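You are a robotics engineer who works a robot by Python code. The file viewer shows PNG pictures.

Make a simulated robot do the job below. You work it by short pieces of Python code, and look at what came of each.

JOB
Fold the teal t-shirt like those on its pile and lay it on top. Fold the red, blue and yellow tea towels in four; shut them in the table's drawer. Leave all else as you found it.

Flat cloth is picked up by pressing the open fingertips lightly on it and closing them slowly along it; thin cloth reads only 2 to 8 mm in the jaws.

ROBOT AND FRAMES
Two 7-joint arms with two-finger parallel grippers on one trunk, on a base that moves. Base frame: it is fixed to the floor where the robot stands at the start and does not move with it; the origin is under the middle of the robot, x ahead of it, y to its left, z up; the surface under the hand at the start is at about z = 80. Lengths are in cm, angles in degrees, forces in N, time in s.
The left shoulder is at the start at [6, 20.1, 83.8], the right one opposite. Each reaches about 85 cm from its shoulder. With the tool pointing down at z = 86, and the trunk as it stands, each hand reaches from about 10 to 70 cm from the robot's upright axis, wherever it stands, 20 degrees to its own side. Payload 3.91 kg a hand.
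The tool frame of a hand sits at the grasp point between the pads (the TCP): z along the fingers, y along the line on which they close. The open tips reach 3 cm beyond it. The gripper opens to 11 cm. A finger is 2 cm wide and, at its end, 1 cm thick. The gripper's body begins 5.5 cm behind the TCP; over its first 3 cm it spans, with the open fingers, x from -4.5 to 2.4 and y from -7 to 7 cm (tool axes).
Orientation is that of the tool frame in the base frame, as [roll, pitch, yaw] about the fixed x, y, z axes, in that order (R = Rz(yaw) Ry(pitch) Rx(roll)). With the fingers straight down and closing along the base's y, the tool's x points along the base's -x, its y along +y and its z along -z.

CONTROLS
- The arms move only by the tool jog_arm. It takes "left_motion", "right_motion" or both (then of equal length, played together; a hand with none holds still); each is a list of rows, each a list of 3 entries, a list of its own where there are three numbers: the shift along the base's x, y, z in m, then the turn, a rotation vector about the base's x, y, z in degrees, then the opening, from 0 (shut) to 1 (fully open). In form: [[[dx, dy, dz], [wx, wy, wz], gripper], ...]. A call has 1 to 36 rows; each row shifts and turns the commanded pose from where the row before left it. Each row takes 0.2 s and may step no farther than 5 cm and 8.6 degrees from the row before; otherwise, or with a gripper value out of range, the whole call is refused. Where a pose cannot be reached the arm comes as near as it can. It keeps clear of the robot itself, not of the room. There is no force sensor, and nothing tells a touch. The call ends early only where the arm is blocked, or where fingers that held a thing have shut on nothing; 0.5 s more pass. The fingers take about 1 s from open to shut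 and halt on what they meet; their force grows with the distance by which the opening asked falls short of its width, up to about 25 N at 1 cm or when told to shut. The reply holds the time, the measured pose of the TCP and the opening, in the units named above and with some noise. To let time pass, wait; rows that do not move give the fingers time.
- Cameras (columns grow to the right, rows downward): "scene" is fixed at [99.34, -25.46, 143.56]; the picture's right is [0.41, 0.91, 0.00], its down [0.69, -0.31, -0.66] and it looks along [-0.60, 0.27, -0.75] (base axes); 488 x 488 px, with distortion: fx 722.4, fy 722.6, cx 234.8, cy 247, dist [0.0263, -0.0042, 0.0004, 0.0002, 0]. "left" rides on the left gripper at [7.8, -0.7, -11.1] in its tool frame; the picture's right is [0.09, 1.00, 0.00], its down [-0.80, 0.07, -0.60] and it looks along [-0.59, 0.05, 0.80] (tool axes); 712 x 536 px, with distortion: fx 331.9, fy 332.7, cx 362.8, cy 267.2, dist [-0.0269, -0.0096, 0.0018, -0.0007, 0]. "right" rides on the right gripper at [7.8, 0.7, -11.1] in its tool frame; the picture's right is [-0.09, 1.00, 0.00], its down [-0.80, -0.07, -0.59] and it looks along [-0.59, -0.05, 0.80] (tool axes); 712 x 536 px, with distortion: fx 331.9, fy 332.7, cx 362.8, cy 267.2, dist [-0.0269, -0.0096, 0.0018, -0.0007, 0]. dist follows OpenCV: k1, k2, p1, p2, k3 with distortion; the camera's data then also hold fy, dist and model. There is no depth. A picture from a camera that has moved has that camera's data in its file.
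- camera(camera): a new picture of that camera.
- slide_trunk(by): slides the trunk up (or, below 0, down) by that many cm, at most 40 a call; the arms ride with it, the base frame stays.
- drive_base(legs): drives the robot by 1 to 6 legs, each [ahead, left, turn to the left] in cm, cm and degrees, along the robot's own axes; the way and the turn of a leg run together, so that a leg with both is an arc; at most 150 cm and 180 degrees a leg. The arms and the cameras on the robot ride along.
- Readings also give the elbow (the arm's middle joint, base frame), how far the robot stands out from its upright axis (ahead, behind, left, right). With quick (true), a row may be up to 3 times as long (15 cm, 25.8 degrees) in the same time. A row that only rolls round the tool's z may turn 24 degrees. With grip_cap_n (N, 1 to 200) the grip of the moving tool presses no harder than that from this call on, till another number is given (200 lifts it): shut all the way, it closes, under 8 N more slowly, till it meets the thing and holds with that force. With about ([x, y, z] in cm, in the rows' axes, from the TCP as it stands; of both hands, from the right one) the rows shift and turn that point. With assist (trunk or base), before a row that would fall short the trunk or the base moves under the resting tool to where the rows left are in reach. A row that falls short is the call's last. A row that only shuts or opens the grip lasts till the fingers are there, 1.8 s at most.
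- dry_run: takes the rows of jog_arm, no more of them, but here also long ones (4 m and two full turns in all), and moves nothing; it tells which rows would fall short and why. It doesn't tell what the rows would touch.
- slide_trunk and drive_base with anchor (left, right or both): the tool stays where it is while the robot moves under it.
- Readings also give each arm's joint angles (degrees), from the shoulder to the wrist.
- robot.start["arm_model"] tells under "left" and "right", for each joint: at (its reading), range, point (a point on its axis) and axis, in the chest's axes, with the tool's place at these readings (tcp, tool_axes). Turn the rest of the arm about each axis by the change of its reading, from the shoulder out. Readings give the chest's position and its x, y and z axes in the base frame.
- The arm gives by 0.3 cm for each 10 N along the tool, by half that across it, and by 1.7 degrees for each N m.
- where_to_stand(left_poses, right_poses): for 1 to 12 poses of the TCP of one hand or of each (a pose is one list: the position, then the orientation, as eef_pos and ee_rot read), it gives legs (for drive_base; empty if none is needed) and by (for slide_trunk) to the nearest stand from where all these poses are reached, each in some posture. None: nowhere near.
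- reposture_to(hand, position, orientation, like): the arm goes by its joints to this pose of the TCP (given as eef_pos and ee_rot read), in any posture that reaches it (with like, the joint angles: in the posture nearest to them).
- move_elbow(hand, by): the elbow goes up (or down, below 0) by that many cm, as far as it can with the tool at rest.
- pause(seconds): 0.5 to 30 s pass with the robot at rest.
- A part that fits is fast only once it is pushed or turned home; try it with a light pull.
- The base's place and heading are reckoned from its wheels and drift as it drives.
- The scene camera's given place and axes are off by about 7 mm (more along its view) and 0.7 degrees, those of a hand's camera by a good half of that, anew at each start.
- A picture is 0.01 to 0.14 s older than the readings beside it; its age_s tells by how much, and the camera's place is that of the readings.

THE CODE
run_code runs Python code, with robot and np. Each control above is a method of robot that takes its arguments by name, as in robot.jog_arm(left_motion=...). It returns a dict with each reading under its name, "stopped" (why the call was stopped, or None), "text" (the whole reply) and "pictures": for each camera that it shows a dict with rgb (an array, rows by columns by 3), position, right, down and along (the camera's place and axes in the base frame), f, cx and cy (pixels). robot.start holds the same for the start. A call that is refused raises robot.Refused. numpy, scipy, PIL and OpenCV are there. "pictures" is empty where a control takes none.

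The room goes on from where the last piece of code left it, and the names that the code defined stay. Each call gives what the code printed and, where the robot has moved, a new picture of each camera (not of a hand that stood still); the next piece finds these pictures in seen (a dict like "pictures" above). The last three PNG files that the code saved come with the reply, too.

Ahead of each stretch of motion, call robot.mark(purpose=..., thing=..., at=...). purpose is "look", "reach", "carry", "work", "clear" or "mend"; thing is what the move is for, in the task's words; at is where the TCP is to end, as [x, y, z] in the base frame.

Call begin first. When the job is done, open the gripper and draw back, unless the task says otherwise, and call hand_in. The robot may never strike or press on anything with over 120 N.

Request:
begin()

```text
The code runs in /workdir/runs/start0.
time_s: 0.0
left_eef_pos: [42.5, 13.43, 97.74]
left_ee_rot: [-180.0, -0.2, -179.8]
left_opening: 10.99
left_joint angles: [-24.3, 16.4, 2.9, 77.7, -18.7, 95.2, 27.2]
left_elbow: [14.7, 27.6, 115.6]
right_eef_pos: [40.22, -19.23, 103.55]
right_ee_rot: [-180.0, 0.0, -180.0]
right_opening: 10.99
right_joint angles: [-16.7, 10.7, 8.4, 71.4, -20.5, 105.9, 20.7]
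right_elbow: [12.0, -29.8, 115.6]
trunk travel left (down, up): [-28.2, 30.8]
robot x, y, heading: [0.19, 0.01, 0.2]
stands out: [48.0, 29.0, 35.0, 37.0]
chest position: [0.13, -0.01, 83.73]
chest axes: [[1.0, 0.0, -0.0015], [0.0, 1.0, 0.0001], [0.0015, -0.0001, 1.0]]
at 0 s; pictures: scene, right, left
```

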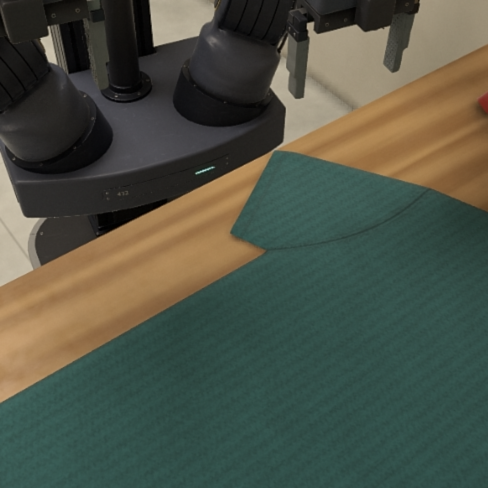

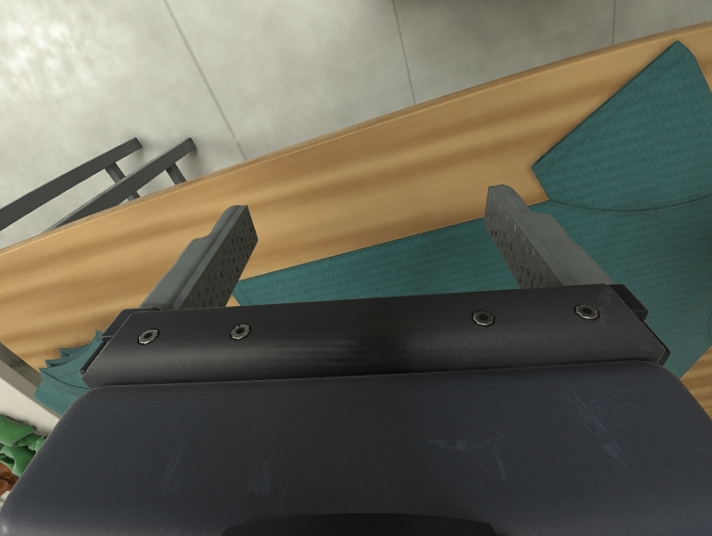

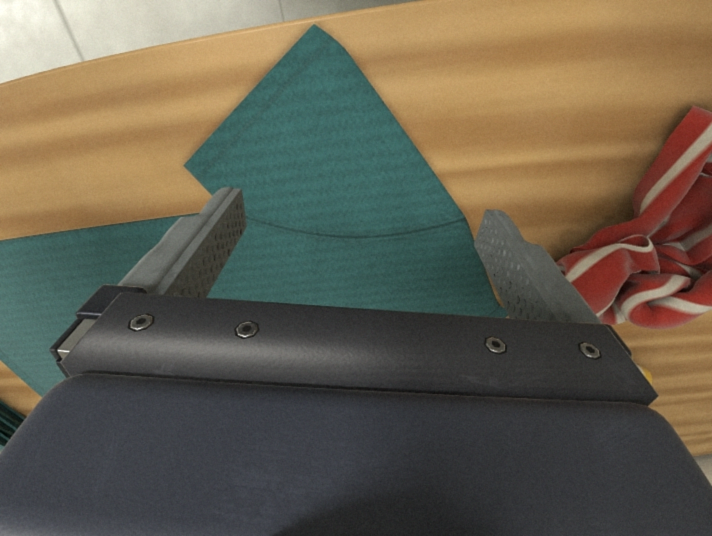

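```python
import json
s=robot.start
for k,v in s.items():
    if k=='pictures':
        for c,p in v.items():
            print(c,{kk:(vv if kk!='rgb' else vv.shape) for kk,vv in p.items()})
    else: print(k,v)
print([m for m in dir(robot) if not m.startswith('_')])
import os; print(os.listdir('.'))
```

```text
stopped None
text time_s: 0.0
left_eef_pos: [42.5, 13.43, 97.74]
left_ee_rot: [-180.0, -0.2, -179.8]
left_opening: 10.99
left_joint angles: [-24.3, 16.4, 2.9, 77.7, -18.7, 95.2, 27.2]
left_elbow: [14.7, 27.6, 115.6]
right_eef_pos: [40.22, -19.23, 103.55]
right_ee_rot: [-180.0, 0.0, -180.0]
right_opening: 10.99
right_joint angles: [-16.7, 10.7, 8.4, 71.4, -20.5, 105.9, 20.7]
right_elbow: [12.0, -29.8, 115.6]
trunk travel left (down, up): [-28.2, 30.8]
robot x, y, heading: [0.19, 0.01, 0.2]
stands out: [48.0, 29.0, 35.0, 37.0]
chest position: [0.13, -0.01, 83.73]
chest axes: [[1.0, 0.0, -0.0015], [0.0, 1.0, 0.0001], [0.0015, -0.0001, 1.0]]
time_s 0.0
left_eef_pos [42.5, 13.43, 97.74]
left_ee_rot [-180.0, -0.2, -179.8]
left_opening 10.99
left_joint angles [-24.3, 16.4, 2.9, 77.7, -18.7, 95.2, 27.2]
left_elbow [14.7, 27.6, 115.6]
right_eef_pos [40.22, -19.23, 103.55]
right_ee_rot [-180.0, 0.0, -180.0]
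right_opening 10.99
right_joint angles [-16.7, 10.7, 8.4, 71.4, -20.5, 105.9, 20.7]
right_elbow [12.0, -29.8, 115.6]
trunk travel left (down, up) [-28.2, 30.8]
robot x, y, heading [0.19, 0.01, 0.2]
stands out [48.0, 29.0, 35.0, 37.0]
chest position [0.13, -0.01, 83.73]
chest axes [[1.0, 0.0, -0.0015], [0.0, 1.0, 0.0001], [0.0015, -0.0001, 1.0]]
scene {'position': array([ 99.34, -25.46, 143.56]), 'right': array([0.4063, 0.9137, 0.    ]), 'down': array([ 0.6876, -0.3057, -0.6586]), 'along': array([-0.6018,  0.2676, -0.7525]), 'f': 722.4, 'cx': 234.8, 'cy': 247.0, 'fy': 722.6, 'dist': array([ 0.0263, -0.0042,  0.0004,  0.0002,  0.    ]), 'model': 'radial', 'age_s': 0.075, 'rgb': (488, 488, 3)}
right {'position': array([ 32.38, -18.53, 114.77]), 'right': array([ 8.790e-02,  9.962e-01, -7.000e-04]), 'down': array([ 0.8017, -0.0703,  0.5936]), 'along': array([ 0.5913, -0.0527, -0.8048]), 'f': 331.9, 'cx': 362.8, 'cy': 267.2, 'fy': 332.7, 'dist': array([-0.0269, -0.0096,  0.0018, -0.0007,  0.    ]), 'model': 'radial', 'age_s': 0.052, 'rgb': (536, 712, 3)}
left {'position': array([ 34.74,  12.68, 109.06]), 'right': array([-9.00e-02,  9.96e-01, -3.00e-04]), 'down': array([0.8028, 0.0727, 0.5918]), 'along': array([ 0.5894,  0.053 , -0.8062]), 'f': 331.9, 'cx': 362.8, 'cy': 267.2, 'fy': 332.7, 'dist': array([-0.0269, -0.0096,  0.0018, -0.0007,  0.    ]), 'model': 'radial', 'age_s': 0.039, 'rgb': (536, 712, 3)}
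arm_model {'left': {'at': [-24.32, 16.41, 2.95, 77.74, -18.66, 95.17, 27.2], 'range': [[-129.0, 129.0], [-84.0, 118.0], [-147.0, 147.0], [2.0, 152.0], [-164.0, 164.0], [-115.0, 115.0], [-172.0, 172.0]], 'point': [[5.9, 14.63, -15.09], [5.87, 20.15, 0.03], [8.47, 22.38, 9.57], [14.53, 27.58, 31.85], [23.38, 23.06, 32.75], [42.2, 13.45, 34.66], [42.2, 13.45, 27.66]], 'axis': [[-0.0014, 0.343, 0.9393], [0.4122, 0.856, -0.312], [-0.256, -0.2198, -0.9414], [0.4567, 0.8308, -0.3182], [-0.8869, 0.453, -0.0901], [0.4548, 0.8906, 0.0005], [-0.0003, -0.0004, 1.0]], 'slides': [False, False, False, False, False, False, False], 'tcp': [42.21, 13.45, 14.16], 'tool_axes': [[-1.0, -0.0026, -0.0003], [-0.0026, 1.0, 0.0004], [0.0003, 0.0004, -1.0]]}, 'right': {'at': [-16.69, 10.65, 8.38, 71.35, -20.46, 105.86, 20.7], 'range': [[-129.0, 129.0], [-84.0, 118.0], [-147.0, 147.0], [2.0, 152.0], [-164.0, 164.0], [-115.0, 115.0], [-172.0, 172.0]], 'point': [[5.9, -14.61, -15.09], [5.87, -20.13, 0.03], [7.66, -23.04, 9.58], [11.81, -29.83, 31.86], [20.79, -26.43, 34.62], [39.86, -19.21, 40.46], [39.88, -19.2, 33.46]], 'axis': [[0.0014, 0.3428, -0.9394], [-0.2877, 0.8998, 0.3279], [0.1756, -0.287, 0.9417], [-0.4219, 0.8423, 0.3354], [0.899, 0.3405, 0.2756], [-0.3541, 0.9352, -0.0006], [0.0024, 0.0003, -1.0]], 'slides': [False, False, False, False, False, False, False], 'tcp': [39.91, -19.2, 19.96], 'tool_axes': [[-1.0, -0.0006, -0.0024], [-0.0006, 1.0, 0.0003], [0.0024, 0.0003, -1.0]]}}
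['Refused', 'start']
['now.json', '.link', '.new', '.mark', '.shown', 'printed.txt', 'pics']
at 0 s; pictures: none, as the robot has not moved
```

```python
import cv2, numpy as np
from PIL import Image
from scipy.spatial.transform import Rotation as Rot, Slerp
def K(p): return np.array([[p['f'],0,p['cx']],[0,p.get('fy',p['f']),p['cy']],[0,0,1.]])
def Rm(p): return np.array([p['right'],p['down'],p['along']],float)
def proj(p,P):
    P=np.asarray(P,float); sh=P.shape[:-1]
    Q=(P.reshape(-1,3)-p['position'])@Rm(p).T
    z=Q[:,2]; zz=np.where(z>1e-3,z,np.nan)
    x=Q[:,0]/zz;y=Q[:,1]/zz
    k1,k2,p1,p2,k3=p['dist']; r2=x*x+y*y
    rad=1+k1*r2+k2*r2*r2+k3*r2**3
    xd=x*rad+2*p1*x*y+p2*(r2+2*x*x); yd=y*rad+p1*(r2+2*y*y)+2*p2*x*y
    u=p['f']*xd+p['cx']; v=p['fy']*yd+p['cy']
    bad=~(r2<2.6); u[bad]=-1e4; v[bad]=-1e4
    return np.stack([u,v],-1).reshape(*sh,2)
def ray(p,uv):
    n=cv2.undistortPointsIter(np.array(uv,float).reshape(-1,1,2),K(p),np.array(p['dist']),None,None,(3,50,1e-9)).reshape(-1,2)
    d=np.c_[n,np.ones(len(n))]@Rm(p)
    return d/np.linalg.norm(d,axis=1,keepdims=True)
def bp(p,uv,z=80.):
    d=ray(p,uv); t=(z-p['position'][2])/d[:,2]
    return np.round(p['position']+d*t[:,None],2)
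def tri(obs):
    A=np.zeros((3,3));b=np.zeros(3)
    for p,uv in obs:
        d=ray(p,[uv])[0];M=np.eye(3)-np.outer(d,d);A+=M;b+=M@p['position']
    X=np.linalg.solve(A,b)
    res=[np.linalg.norm(np.cross(X-p['position'],ray(p,[uv])[0])) for p,uv in obs]
    return np.round(X,2),np.round(res,2)
def ortho(p,xr=(10,130),yr=(-100,100),z=80.,s=5,grid=10,raw=False):
    # picture: up = +x, left = +y
    xs=xr[1]-(np.arange(int((xr[1]-xr[0])*s))+.5)/s; ys=yr[1]-(np.arange(int((yr[1]-yr[0])*s))+.5)/s
    X,Y=np.meshgrid(xs,ys,indexing='ij')
    uv=proj(p,np.stack([X,Y,np.full_like(X,z)],-1)).astype(np.float32)
    im=cv2.remap(np.ascontiguousarray(p['rgb']),uv[...,0],uv[...,1],cv2.INTER_CUBIC)
    if raw: return im
    return gridon(im,xr,yr,s,grid)
def gridon(im,xr,yr,s,grid=10):
    im=im.copy(); ov=im.copy()
    for x in range(int(np.ceil(xr[0]/grid)*grid),int(xr[1])+1,grid):
        r=int((xr[1]-x)*s); cv2.line(ov,(0,r),(im.shape[1],r),(255,255,255),1)
    for y in range(int(np.ceil(yr[0]/grid)*grid),int(yr[1])+1,grid):
        c=int((yr[1]-y)*s); cv2.line(ov,(c,0),(c,im.shape[0]),(255,255,255),1)
    im=cv2.addWeighted(ov,.3,im,.7,0)
    for x in range(int(np.ceil(xr[0]/grid)*grid),int(xr[1])+1,grid):
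        r=int((xr[1]-x)*s); cv2.putText(im,str(x),(2,r-2),0,.4,(255,255,0),1)
    for y in range(int(np.ceil(yr[0]/grid)*grid),int(yr[1])+1,grid):
        c=int((yr[1]-y)*s); cv2.putText(im,str(y),(c+2,12),0,.4,(255,255,0),1)
    return im
def save(n,im): Image.fromarray(im).save(n+'.png')
P0=robot.start['pictures']
for c in P0: save('o_'+c,ortho(P0[c]))
print(tri([(P0['scene'],(275,151)),(P0['left'],(315,24)),(P0['right'],(678,40))]))
print(tri([(P0['scene'],(231,233)),(P0['left'],(185,164)),(P0['right'],(533,165))]))
```

```text
(array([34.88,  9.3 , 80.06]), array([0.46, 0.11, 0.47]))
(array([46.  , -2.01, 80.08]), array([0.42, 0.18, 0.51]))
at 0 s; pictures: o_scene.png, o_right.png, o_left.png
```

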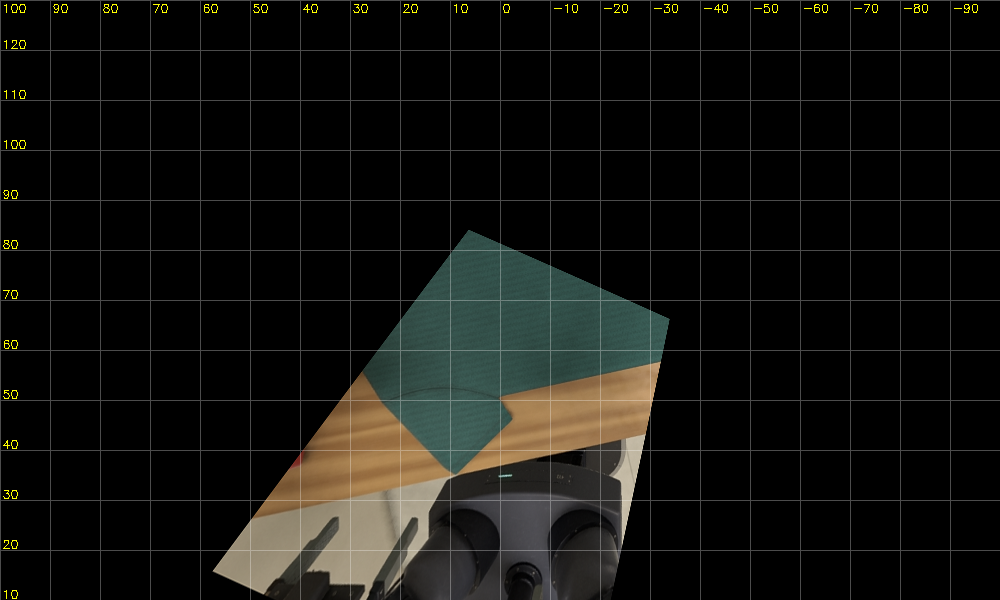

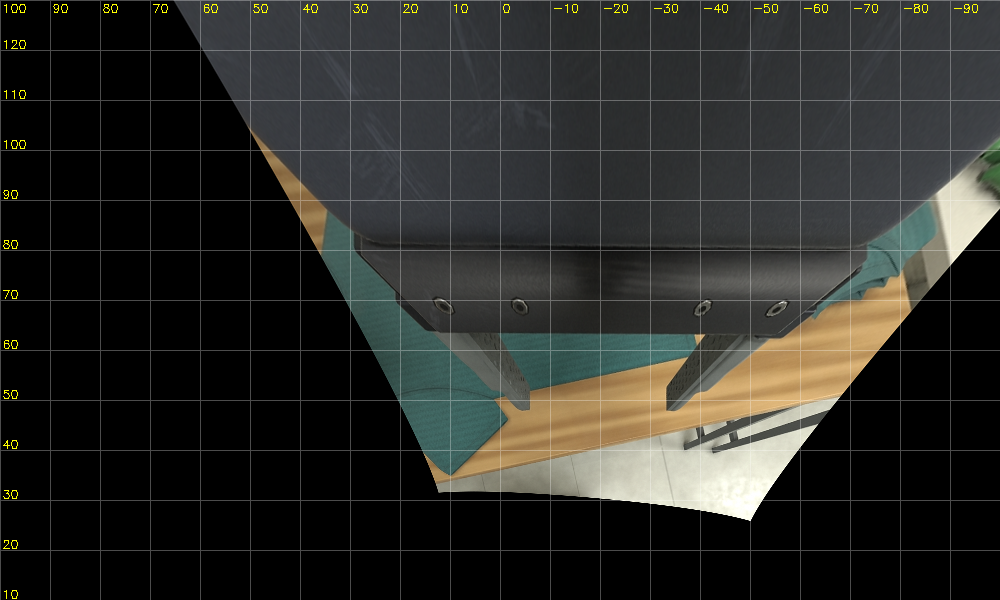

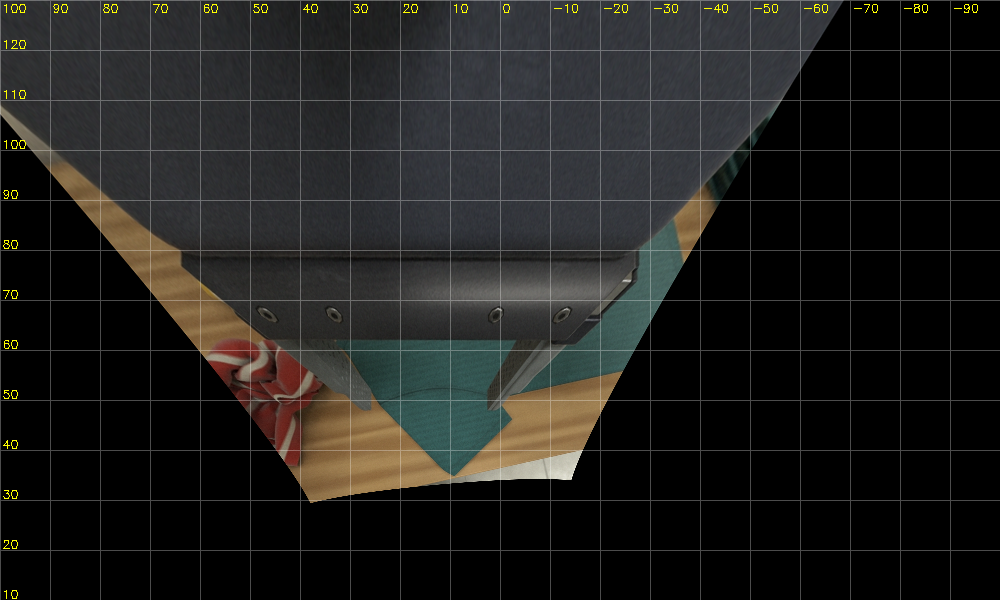

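```python
R_DOWN=np.array([[-1,0,0],[0,1,0],[0,0,-1.]])
def Rz(a): return Rot.from_euler('z',a,degrees=True).as_matrix()
def Ry(a): return Rot.from_euler('y',a,degrees=True).as_matrix()
def Rx(a): return Rot.from_euler('x',a,degrees=True).as_matrix()
def ori(yaw=0,tilt=0,spin=0):
    # fingers lean 'tilt' deg toward heading 'yaw'; spin about own axis (ccw seen from above)
    return Rz(yaw)@Ry(-tilt)@Rz(spin)@R_DOWN
def rpy(R): return Rot.from_matrix(R).as_euler('xyz',degrees=True)
def fromrpy(e): return Rot.from_euler('xyz',e,degrees=True).as_matrix()
ST={}
CMD={}
def upd(r,sync=False):
    for k,v in r.items():
        if k not in('pictures','text'): ST[k]=v
    if sync:
        for h in('left','right'):
            g=CMD[h][2] if h in CMD else 1.
            CMD[h]=[np.array(ST[h+'_eef_pos'],float),fromrpy(ST[h+'_ee_rot']),g]
upd(robot.start,True)
def show():
    for h in('left','right'):
        print(h,ST[h+'_eef_pos'],ST[h+'_ee_rot'],'open',ST[h+'_opening'],'q',ST[h+'_joint angles'],'elb',ST[h+'_elbow'])
    print('t',ST['time_s'],'base',ST['robot x, y, heading'],'chest',ST['chest position'],'stopped',ST['stopped'])
def seg_n(a,b,v,w):
    d=np.linalg.norm(np.array(b[0])-a[0]); an=np.degrees(Rot.from_matrix(b[1]@a[1].T).magnitude())
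    return max(1,int(np.ceil(max(d/v,an/w)-1e-6)))
def interp(a,b,n):
    rv=Rot.from_matrix(b[1]@a[1].T).as_rotvec()
    return [[np.array(a[0])+(np.array(b[0])-a[0])*t,Rot.from_rotvec(rv*t).as_matrix()@a[1],a[2]+(b[2]-a[2])*t] for t in np.arange(1,n+1)/n]
def fill(prev,w):
    w=list(w)+[None]*(3-len(w))
    return [prev[0] if w[0] is None else np.array(w[0],float),prev[1] if w[1] is None else w[1],prev[2] if w[2] is None else w[2]]
def plan(L=None,R=None,v=4.5,w=8.,start=None):
    W={h:x for h,x in(('left',L),('right',R)) if x is not None}
    n=len(next(iter(W.values()))); cur={h:(start or CMD)[h] for h in W}; out={h:[] for h in W}
    vs=v if isinstance(v,(list,tuple)) else [v]*n
    for i in range(n):
        nx={h:fill(cur[h],W[h][i]) for h in W}
        m=max(seg_n(cur[h],nx[h],vs[i],w) for h in W)
        for h in W: out[h]+=interp(cur[h],nx[h],m)
        cur=nx
    return out
def torows(h,poses,start=None):
    c=start or CMD[h]; rows=[]
    for p in poses:
        rows.append([[float(x) for x in (p[0]-c[0])/100],[float(x) for x in np.degrees(Rot.from_matrix(p[1]@c[1].T).as_rotvec())],float(np.clip(p[2],0,1))]); c=p
    return rows
def dry(pl):
    n=len(next(iter(pl.values()))); st=int(np.ceil(n/36))
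    idx=list(range(n-1,-1,-st))[::-1]
    r=robot.dry_run(**{h+'_motion':torows(h,[pl[h][i] for i in idx]) for h in pl}); print('dry',n,'rows step',st,':',r['text'][:900]); return r
def run(pl,quiet=False,**kw):
    n=len(next(iter(pl.values())))
    k=int(np.ceil(n/36)); ch=int(np.ceil(n/k))
    for i in range(0,n,ch):
        r=robot.jog_arm(**{h+'_motion':torows(h,pl[h][i:i+ch]) for h in pl},**kw)
        upd(r)
        if r['stopped']:
            print('STOPPED',r['stopped']); print(r['text']); upd(r,True)
            for h in pl: CMD[h][2]=pl[h][min(i+ch,n)-1][2]
            raise RuntimeError('stopped')
        for h in pl: CMD[h]=list(pl[h][min(i+ch,n)-1])
    if not quiet:
        show()
        for h in pl: print(h,'err',np.round(np.array(ST[h+'_eef_pos'])-CMD[h][0],2),round(np.degrees(Rot.from_matrix(fromrpy(ST[h+'_ee_rot'])@CMD[h][1].T).magnitude()),1))
    return r
def go(L=None,R=None,v=4.5,w=8.,**kw): return run(plan(L,R,v,w),**kw)
def cam(c): return robot.camera(camera=c)['pictures'][c]
r=dry(plan([([45,32,118],ori(0,15))],[([48,-32,118],ori(-10,15))]))
print(r.keys())
```

```text
dry 7 rows step 1 : left hand would fall short: row 6, 7 (row 6: joint 6 at its end (1 is at the shoulder); short by 0.5 cm and 0.0 degrees; the last pose is in reach with the trunk moved by 10.0 cm; with assist the robot looks for a place from which the rows are in reach)
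right hand would fall short: row 6, 7 (row 6: joint 6 at its end (1 is at the shoulder); short by 2.8 cm and 2.0 degrees; the last pose is in reach with the trunk moved by 10.0 cm; with assist the robot looks for a place from which the rows are in reach)
dict_keys(['stopped', 'text', 'left hand would fall short', 'right hand would fall short', 'pictures'])
at 0 s; pictures: scene
```

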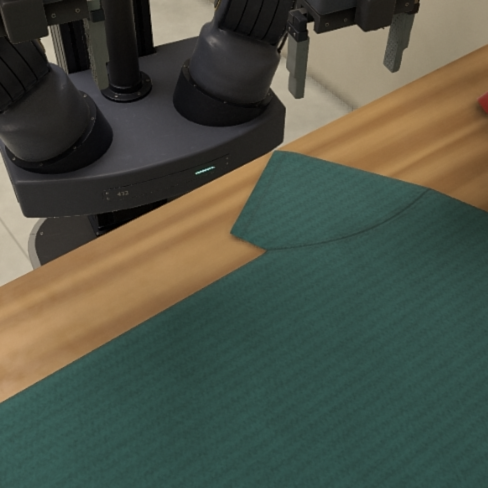

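```python
print(bp(P0['scene'],[(20,183),(150,175),(283,108)],68))
robot.mark(purpose="look",thing="the table with t-shirt, pile and tea towels",at=[46,32,137])
r=robot.slide_trunk(by=25); upd(r,True); show()
pl=plan([([46,32,137],ori(5,20))],[([48,-32,137],ori(-12,20))])
dry(pl)
```

```text
[[ 14.11 -22.9   68.  ]
 [ 20.36  -4.47  68.  ]
 [ 14.01  21.29  68.  ]]
left [42.59, 13.48, 122.69] [-180.0, -0.2, -179.8] open 10.99 q [-24.5, 16.5, 2.5, 77.6, -18.5, 95.2, 27.0] elb [14.7, 27.5, 140.5]
right [40.25, -19.21, 128.48] [-180.0, -0.1, -180.0] open 10.99 q [-17.0, 10.6, 8.0, 71.4, -20.4, 105.8, 20.7] elb [12.0, -29.8, 140.6]
t 3.5 base [0.19, 0.01, 0.2] chest [0.17, -0.01, 108.7] stopped None
dry 6 rows step 1 : every row is in reach
at 4 s; pictures: scene, right, left
```

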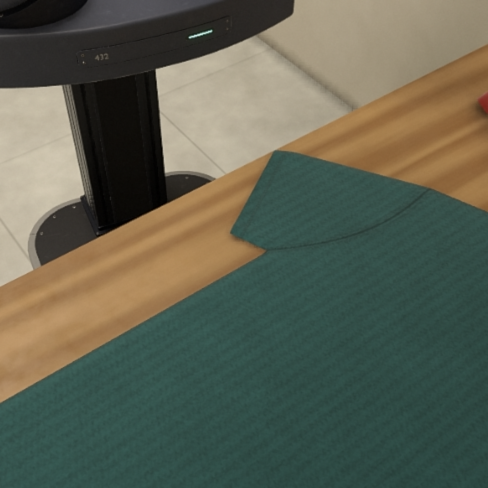

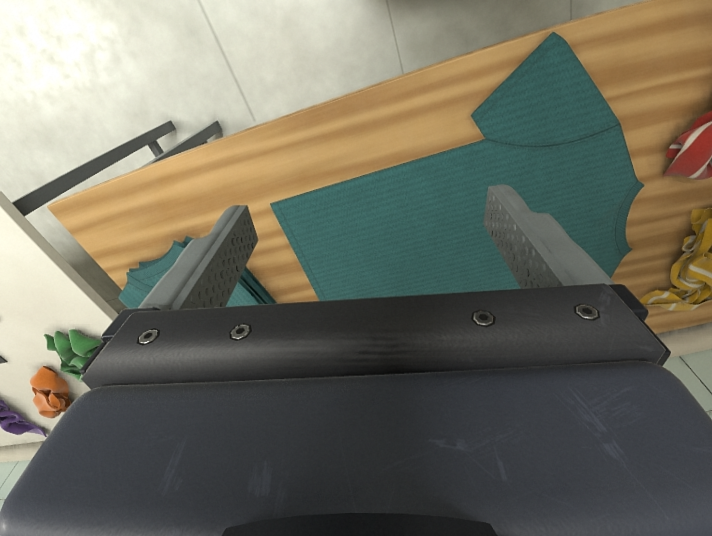

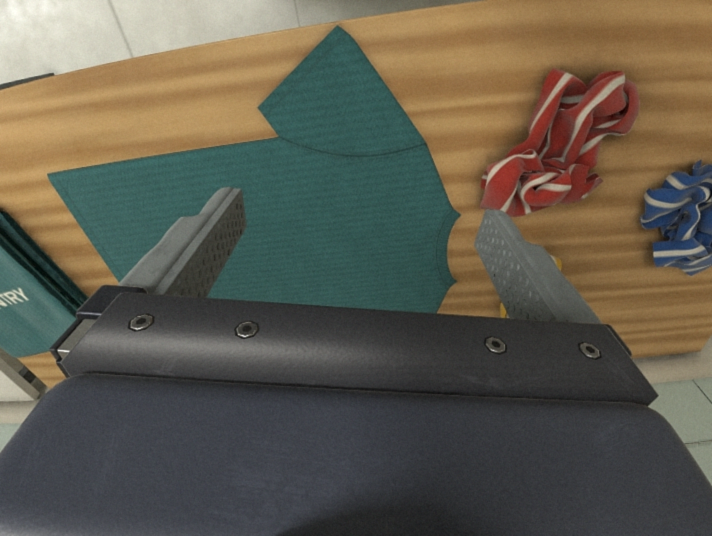

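```python
P1=dict(seen)
go([([46,36,137],ori(5,18))],[([50,-36,137],ori(-14,18))])
P2={c:cam(c) for c in('left','right')}
for c in P2: save('o_'+c,ortho(P2[c],xr=(10,150),yr=(-120,120)))
```

```text
left [45.87, 35.94, 137.08] [180.0, 17.9, -175.2] open 10.99 q [-7.4, 12.8, -5.9, 43.5, -20.5, 104.4, -5.1] elb [13.4, 30.5, 140.0]
right [49.88, -36.02, 137.19] [179.8, 18.2, 166.2] open 10.99 q [-4.3, 21.7, 0.4, 31.5, -26.0, 107.5, 3.0] elb [18.5, -30.0, 138.5]
t 5.9 base [0.19, 0.01, 0.2] chest [0.18, 0.0, 108.69] stopped None
left err [-0.13 -0.06  0.08] 0.2
right err [-0.12 -0.02  0.19] 0.4
at 6 s; pictures: scene, right, left, o_left.png, o_right.png
```

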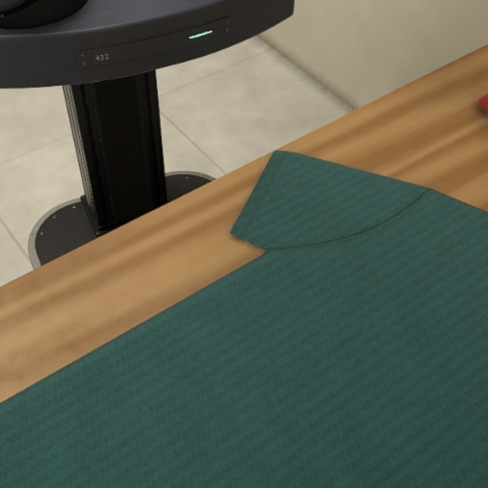

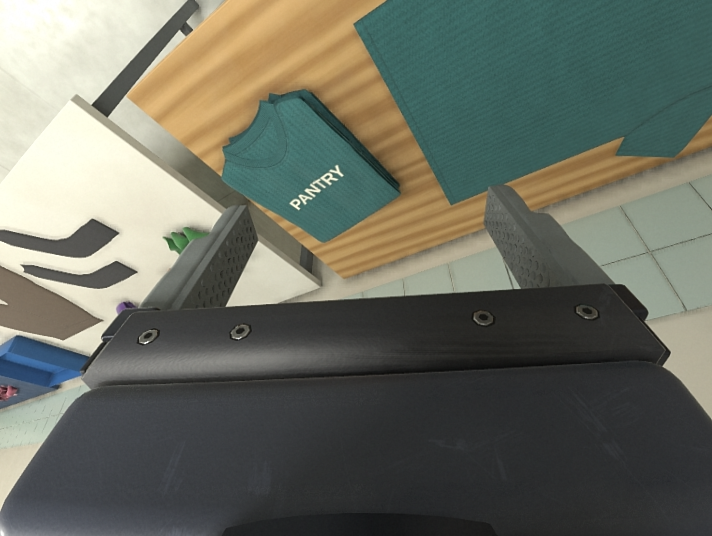

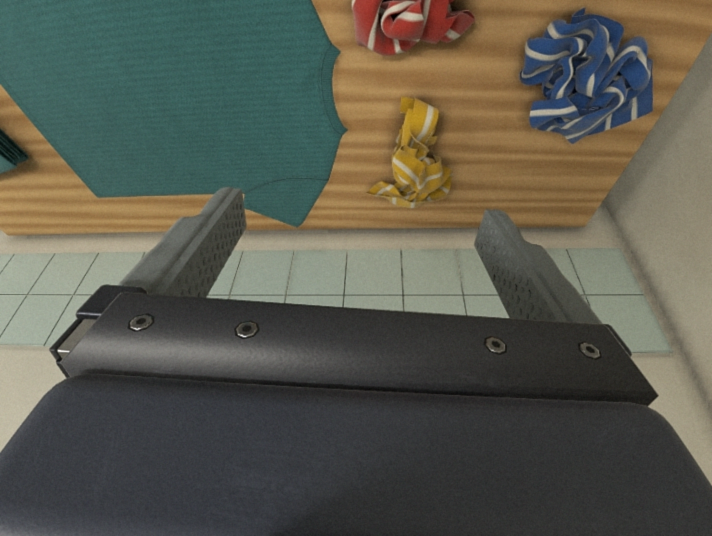

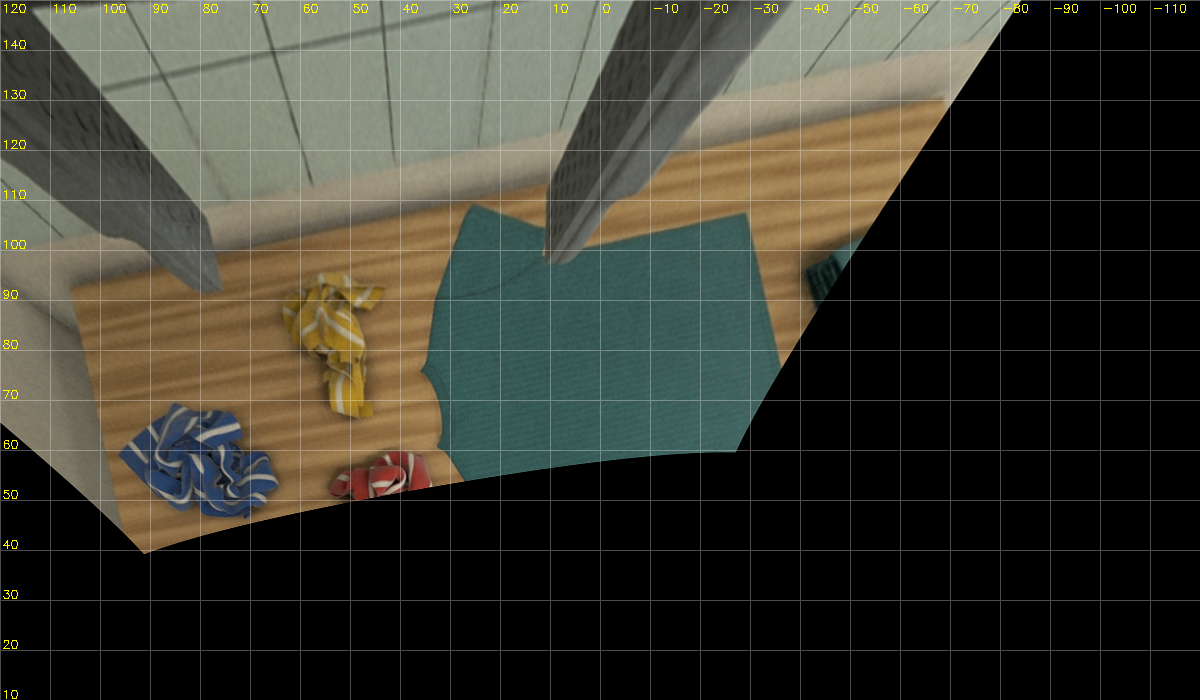

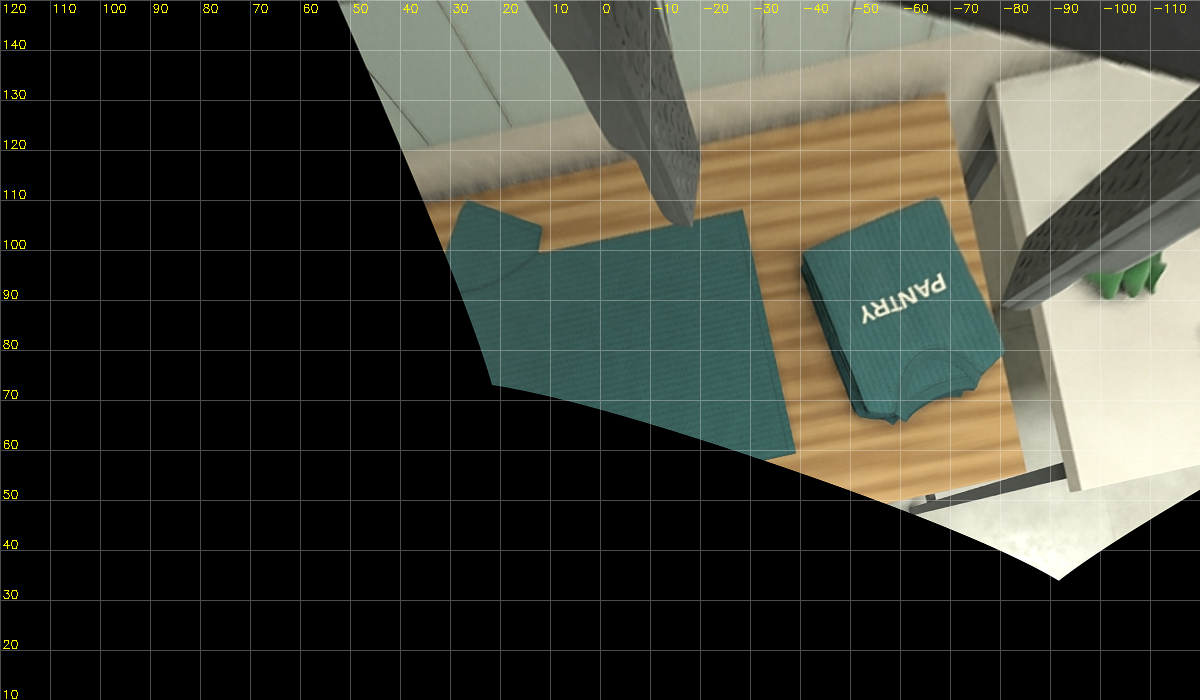

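```python
def crop(p,box,s=4):
    im=p['rgb'] if isinstance(p,dict) else p
    x0,y0,x1,y1=box
    return cv2.resize(np.ascontiguousarray(im[y0:y1,x0:x1]),None,fx=s,fy=s,interpolation=cv2.INTER_CUBIC)
save('a',crop(P2['right'],(200,70,420,260),5))
save('b',np.vstack([crop(P0['right'],(0,110,260,260),4),crop(P1['right'],(0,100,260,250),4)]))
e=np.vstack([bp(P1['right'],[(48,206),(402,74),(640,3)]),bp(P1['left'],[(130,56),(470,3)]),bp(P0['scene'],[(0,287),(487,45)])]);print(e)
print(np.degrees(np.arctan(-np.polyfit(e[:,1],e[:,0],1)[0])))
print(bp(P2['right'],[(128,103),(341,278)]),bp(P2['left'],[(586,226),(8,235)]))
print('h1',tri([(P0['right'],(137,142)),(P1['right'],(173,125)),(P2['right'],(197,3))]))
print('h2',tri([(P0['right'],(192,143)),(P1['right'],(219,125))]))
TH=12.2
def T2B(P):
    P=np.asarray(P,float); return P@Rz(TH).T
def B2T(P):
    P=np.asarray(P,float); return np.round(P@Rz(TH),2)
def toT(p):
    q=dict(p)
    for k in('position','right','down','along'): q[k]=np.asarray(p[k],float)@Rz(TH)
    return q
def gmask(c):
    m=np.full((536,712),255,np.uint8)
    if c=='left': poly=[(0,470),(60,375),(45,345),(80,300),(112,282),(172,215),(215,183),(248,184),(250,230),(215,292),(505,315),(472,240),(480,205),(505,205),(550,250),(605,320),(635,325),(662,398),(712,470),(712,536),(0,536)]
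    else: poly=[(0,500),(78,388),(78,365),(118,305),(140,303),(185,238),(228,202),(252,202),(262,240),(228,302),(520,284),(481,225),(484,182),(512,182),(560,215),(615,280),(632,283),(675,355),(712,405),(712,536),(0,536)]
    cv2.fillPoly(m,[np.array(poly,np.int32)],0); return m
def mosaic(lst,xr=(25,125),yr=(-110,90),z=80.,s=6,grid=10):
    out=None
    for c,p in lst:
        q=toT(p); im=ortho(q,xr,yr,z,s,raw=True)
        q['rgb']=gmask(c) if c!='scene' else np.full((488,488),255,np.uint8)
        m=ortho(q,xr,yr,z,s,raw=True)>250
        if out is None: out=np.zeros_like(im)
        out[m]=im[m]
    return gridon(out,xr,yr,s,grid) if grid else out
save('c',mosaic([('left',P0['left']),('right',P1['right']),('left',P1['left']),('right',P2['right']),('left',P2['left'])],s=7))
```

```text
[[ 55.09 -84.7   80.  ]
 [ 39.05 -12.92  80.  ]
 [ 31.67  22.49  80.  ]
 [ 40.42 -19.73  80.  ]
 [ 30.62  26.34  80.  ]
 [ 43.29 -29.12  80.  ]
 [ 26.54  49.35  80.  ]]
12.162729565503165
[[ 56.86 -86.06  80.  ]
 [130.76 -69.59  80.  ]] [[ 92.26 106.4   80.  ]
 [130.6  -68.41  80.  ]]
h1 (array([ 57.36, -97.11,   1.08]), array([0.75, 0.31, 0.96]))
h2 (array([ 58.41, -77.19,   4.  ]), array([0.05, 0.05]))
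at 6 s; pictures: a.png, b.png, c.png
```

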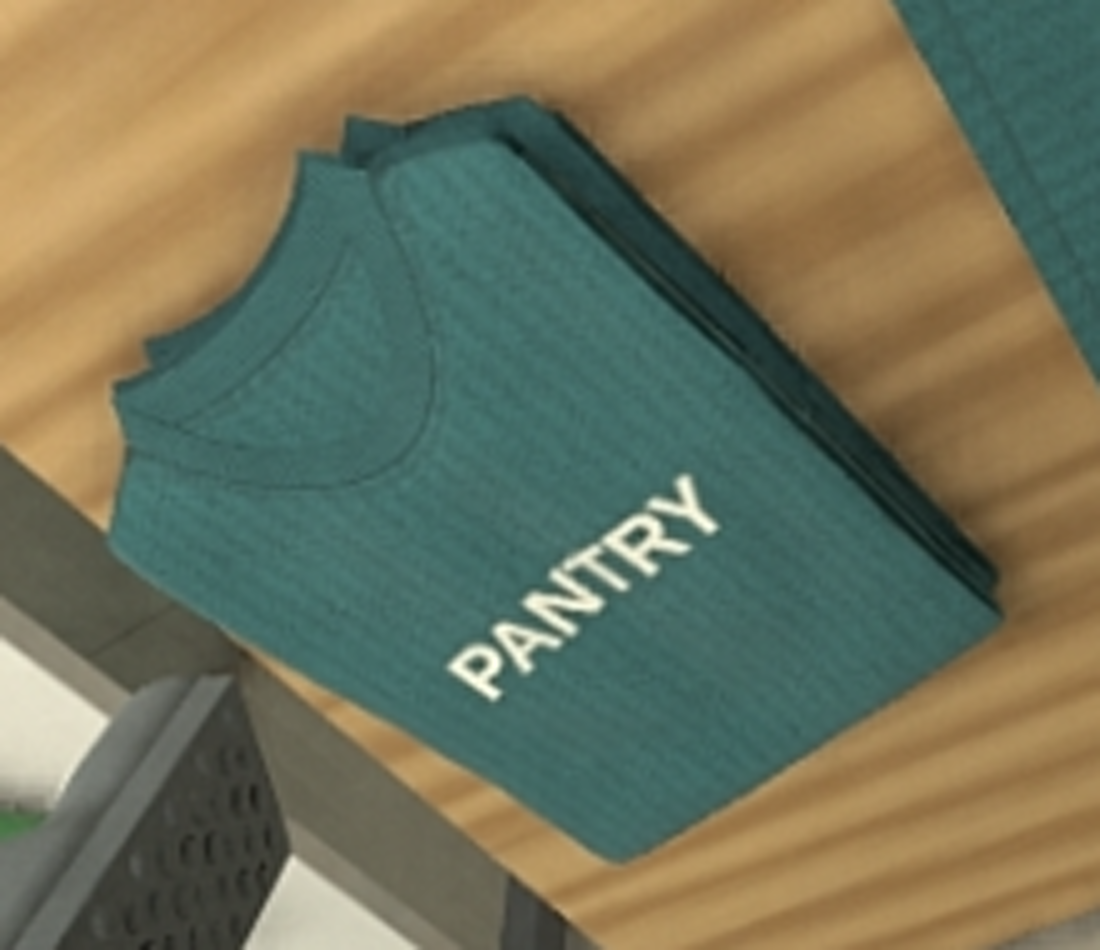

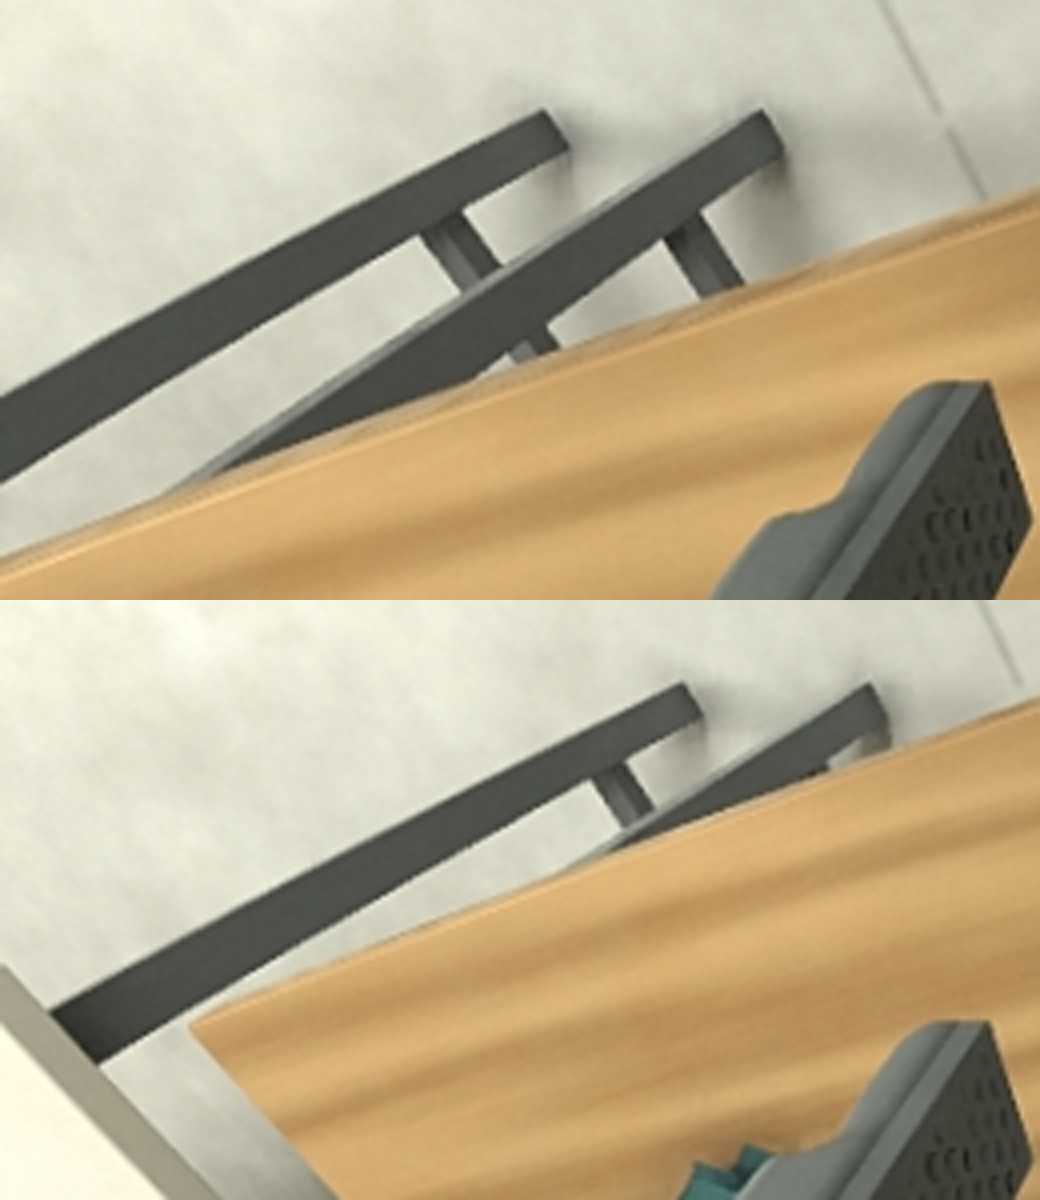

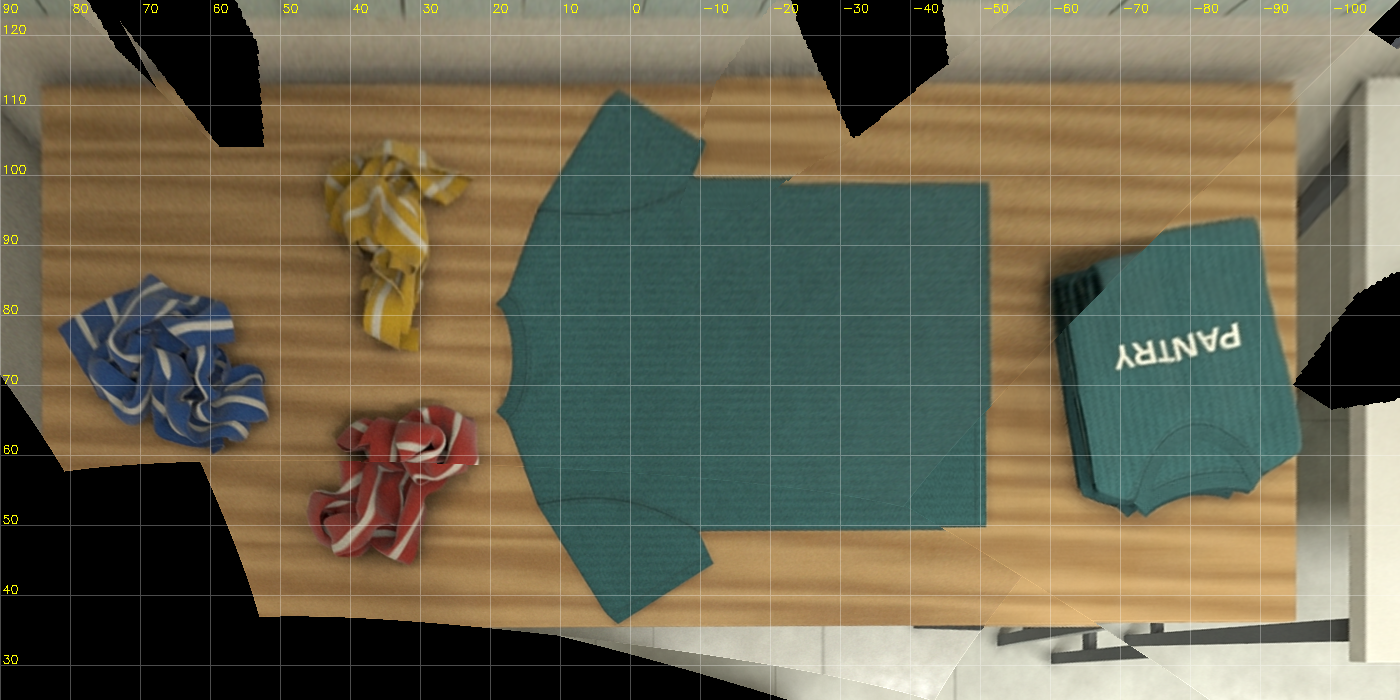

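```python
save('a',np.hstack([crop(P1['left'],(0,190,110,370),5),crop(P2['left'],(0,60,90,240),5)]))
save('b',crop(P1['right'],(100,210,300,330),5))
print('Y tip',tri([(toT(P2['right']),(200+690/5,70+478/5)),(toT(P1['left']),(17,288))]))
for uv in [(112,150),(160,150),(70,150),(165,200),(102,228)]:
    d=ray(P1['scene'],[uv])[0];o=P1['scene']['position']
    print(uv,[np.round(o+d*(y-o[1])/d[1],1) for y in(-6,0,6)])
```

```text
Y tip (array([ 68.08, -66.37,  86.75]), array([0.29, 0.29]))
(112, 150) [array([ 2.6, -6. , 59.3]), array([-27.3,   0. ,  33.4]), array([-57.1,   6. ,   7.4])]
(160, 150) [array([32.4, -6. , 83.2]), array([11.8,  0. , 64.6]), array([-8.8,  6. , 46. ])]
(70, 150) [array([-53. ,  -6. ,  14.9]), array([-100. ,    0. ,  -24.8]), array([-147. ,    6. ,  -64.4])]
(165, 200) [array([32.4, -6. , 74.2]), array([11.7,  0. , 52.9]), array([-9. ,  6. , 31.5])]
(102, 228) [array([-26. ,  -6. ,  10.8]), array([-64.7,   0. , -30.1]), array([-103.3,    6. ,  -71. ])]
at 6 s; pictures: a.png, b.png
```

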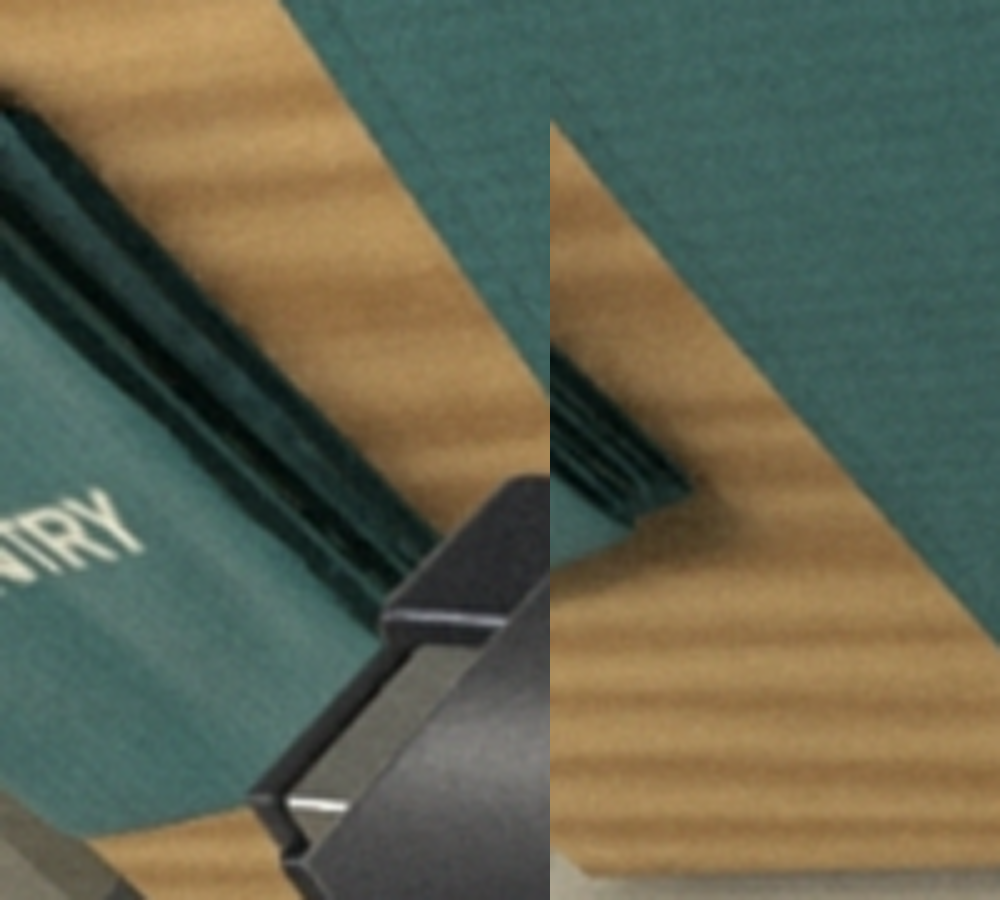

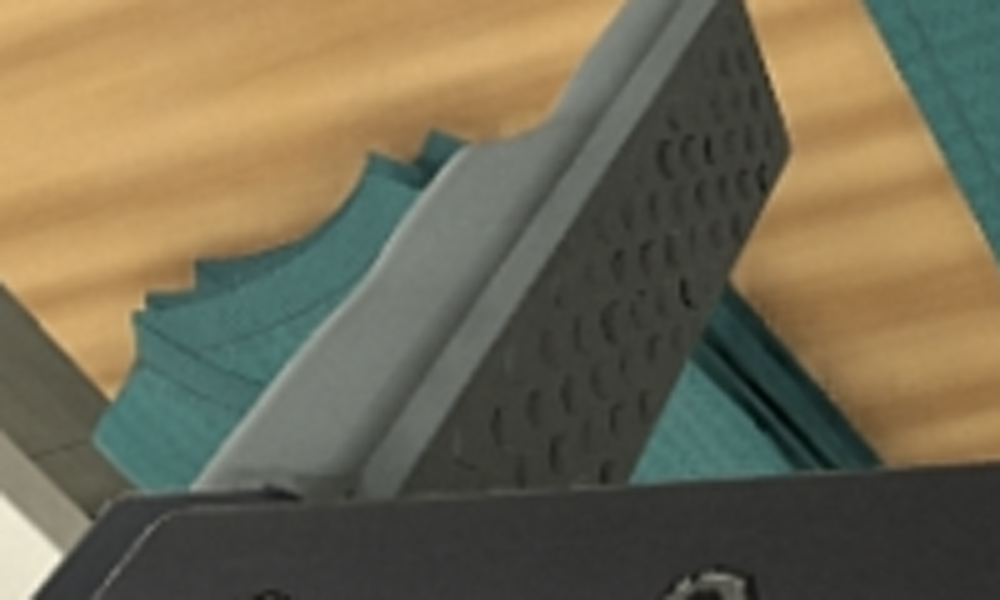

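```python
q=toT(P2['right'])
pts=np.array([(1003,617),(622,864),(108,545),(505,140),(300,152),(112,386),(372,170),(128,448)])/5+[200,70]-.4
X=bp(q,pts,86.3);print(X)
print('bottom w',np.linalg.norm(X[0]-X[1]),'shoulder w',np.linalg.norm(X[2]-X[3]),'len',np.linalg.norm((X[0]+X[1])/2-(X[4]+X[5])/2),'collar',np.linalg.norm(X[4]-X[5]))
d=(X[0]+X[1])/2-(X[4]+X[5])/2;print('axis',np.degrees(np.arctan2(d[1],d[0])),'centre',((X[0]+X[1])/2+(X[4]+X[5])/2)/2)
print(tri([(q,(200+1003/5-.4,70+617/5-.4)),(toT(P2['left']),((637-550)/5-.4,60+525/5-.4))]))
print(tri([(q,(200+112/5-.4,70+386/5-.4)),(toT(P1['right']),(100+135/5-.4,210+313/5-.4))]))
save('a',ortho(q,(40,100),(-100,-50),86.3,14,5))
AM=robot.start['arm_model']
from scipy.optimize import least_squares
def fk(h,qq,full=False):
    m=AM[h]; R=np.eye(3); t=np.zeros(3); pts=[];axs=[]
    for i in range(7):
        a=np.array(m['axis'][i]);a/=np.linalg.norm(a);p=np.array(m['point'][i])
        pts.append(R@p+t);axs.append(R@a)
        th=np.radians(qq[i]-m['at'][i]);Kx=np.array([[0,-a[2],a[1]],[a[2],0,-a[0]],[-a[1],a[0],0]])
        Ri=np.eye(3)+np.sin(th)*Kx+(1-np.cos(th))*Kx@Kx
        t=R@(p-Ri@p)+t; R=R@Ri
    P=R@np.array(m['tcp'])+t; Rt=R@np.array(m['tool_axes']).T
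    return (P,Rt,np.array(pts),np.array(axs)) if full else (P,Rt)
for h in AM:
    P,Rt=fk(h,ST[h+'_joint angles']);print(P+ST['chest position'],rpy(Rt))
def ik(h,P,R,q0,it=60):
    # chest frame, damped least squares with pull to mid range
    rg=np.array(AM[h]['range']);lo,hi=rg[:,0]+1,rg[:,1]-1;qq=np.array(q0,float)
    for k in range(it):
        p,r,pts,ax=fk(h,qq,True)
        e=np.r_[P-p,20*Rot.from_matrix(R@r.T).as_rotvec()]
        if np.linalg.norm(e)<.03: break
        J=np.r_[np.cross(ax,p-pts).T,20*ax.T]
        for _ in range(2):
            dq=np.degrees(J.T@np.linalg.solve(J@J.T+4*np.eye(6),e))
            bl=((qq<=lo)&(dq<0))|((qq>=hi)&(dq>0))
            if not bl.any(): break
            J[:,bl]=0
        dq*=min(1,12/np.abs(dq).max())
        qq=np.clip(qq+dq,lo,hi)
    return qq,np.linalg.norm(e)
q0=AM['left']['at']
for cz in(100,108,116,124):
  for tilt in(0,30,45,60):
    best=None;qq=q0
    for x in range(50,100):
        qq,e=ik('left',np.array([x,20,83-cz]),ori(0,tilt),qq)
        if e<.2 and qq[3]>12: best=x
    print(cz,tilt,best,end=' | ')
  print()
```

```text
[[ 82.91 -58.62  86.3 ]
 [ 87.91 -84.36  86.3 ]
 [ 57.75 -90.39  86.3 ]
 [ 52.88 -63.97  86.3 ]
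 [ 49.32 -70.46  86.3 ]
 [ 52.33 -83.8   86.3 ]
 [ 51.19 -68.75  86.3 ]
 [ 54.73 -85.62  86.3 ]]
bottom w 26.221128884927897 shoulder w 26.86509445358419 len 35.041858184177386 collar 13.675368367981905
axis 9.262063320300499 centre [ 68.1175 -74.31    86.3   ]
(array([ 83.82, -58.98,  84.9 ]), array([0.23, 0.23]))
(array([ 52.81, -84.92,  84.8 ]), array([0.05, 0.05]))
[ 45.666322    35.95953672 137.24844517] [ 179.99983248   18.07603311 -175.17654053]
[ 49.64681389 -36.0076442  137.38180571] [179.7586337   18.36265025 166.21955875]
100 0 70 | 100 30 80 | 100 45 84 | 100 60 87 | 
108 0 70 | 108 30 80 | 108 45 84 | 108 60 86 | 
116 0 69 | 116 30 78 | 116 45 82 | 116 60 84 | 
124 0 67 | 124 30 76 | 124 45 79 | 124 60 80 |
at 6 s; pictures: a.png
```

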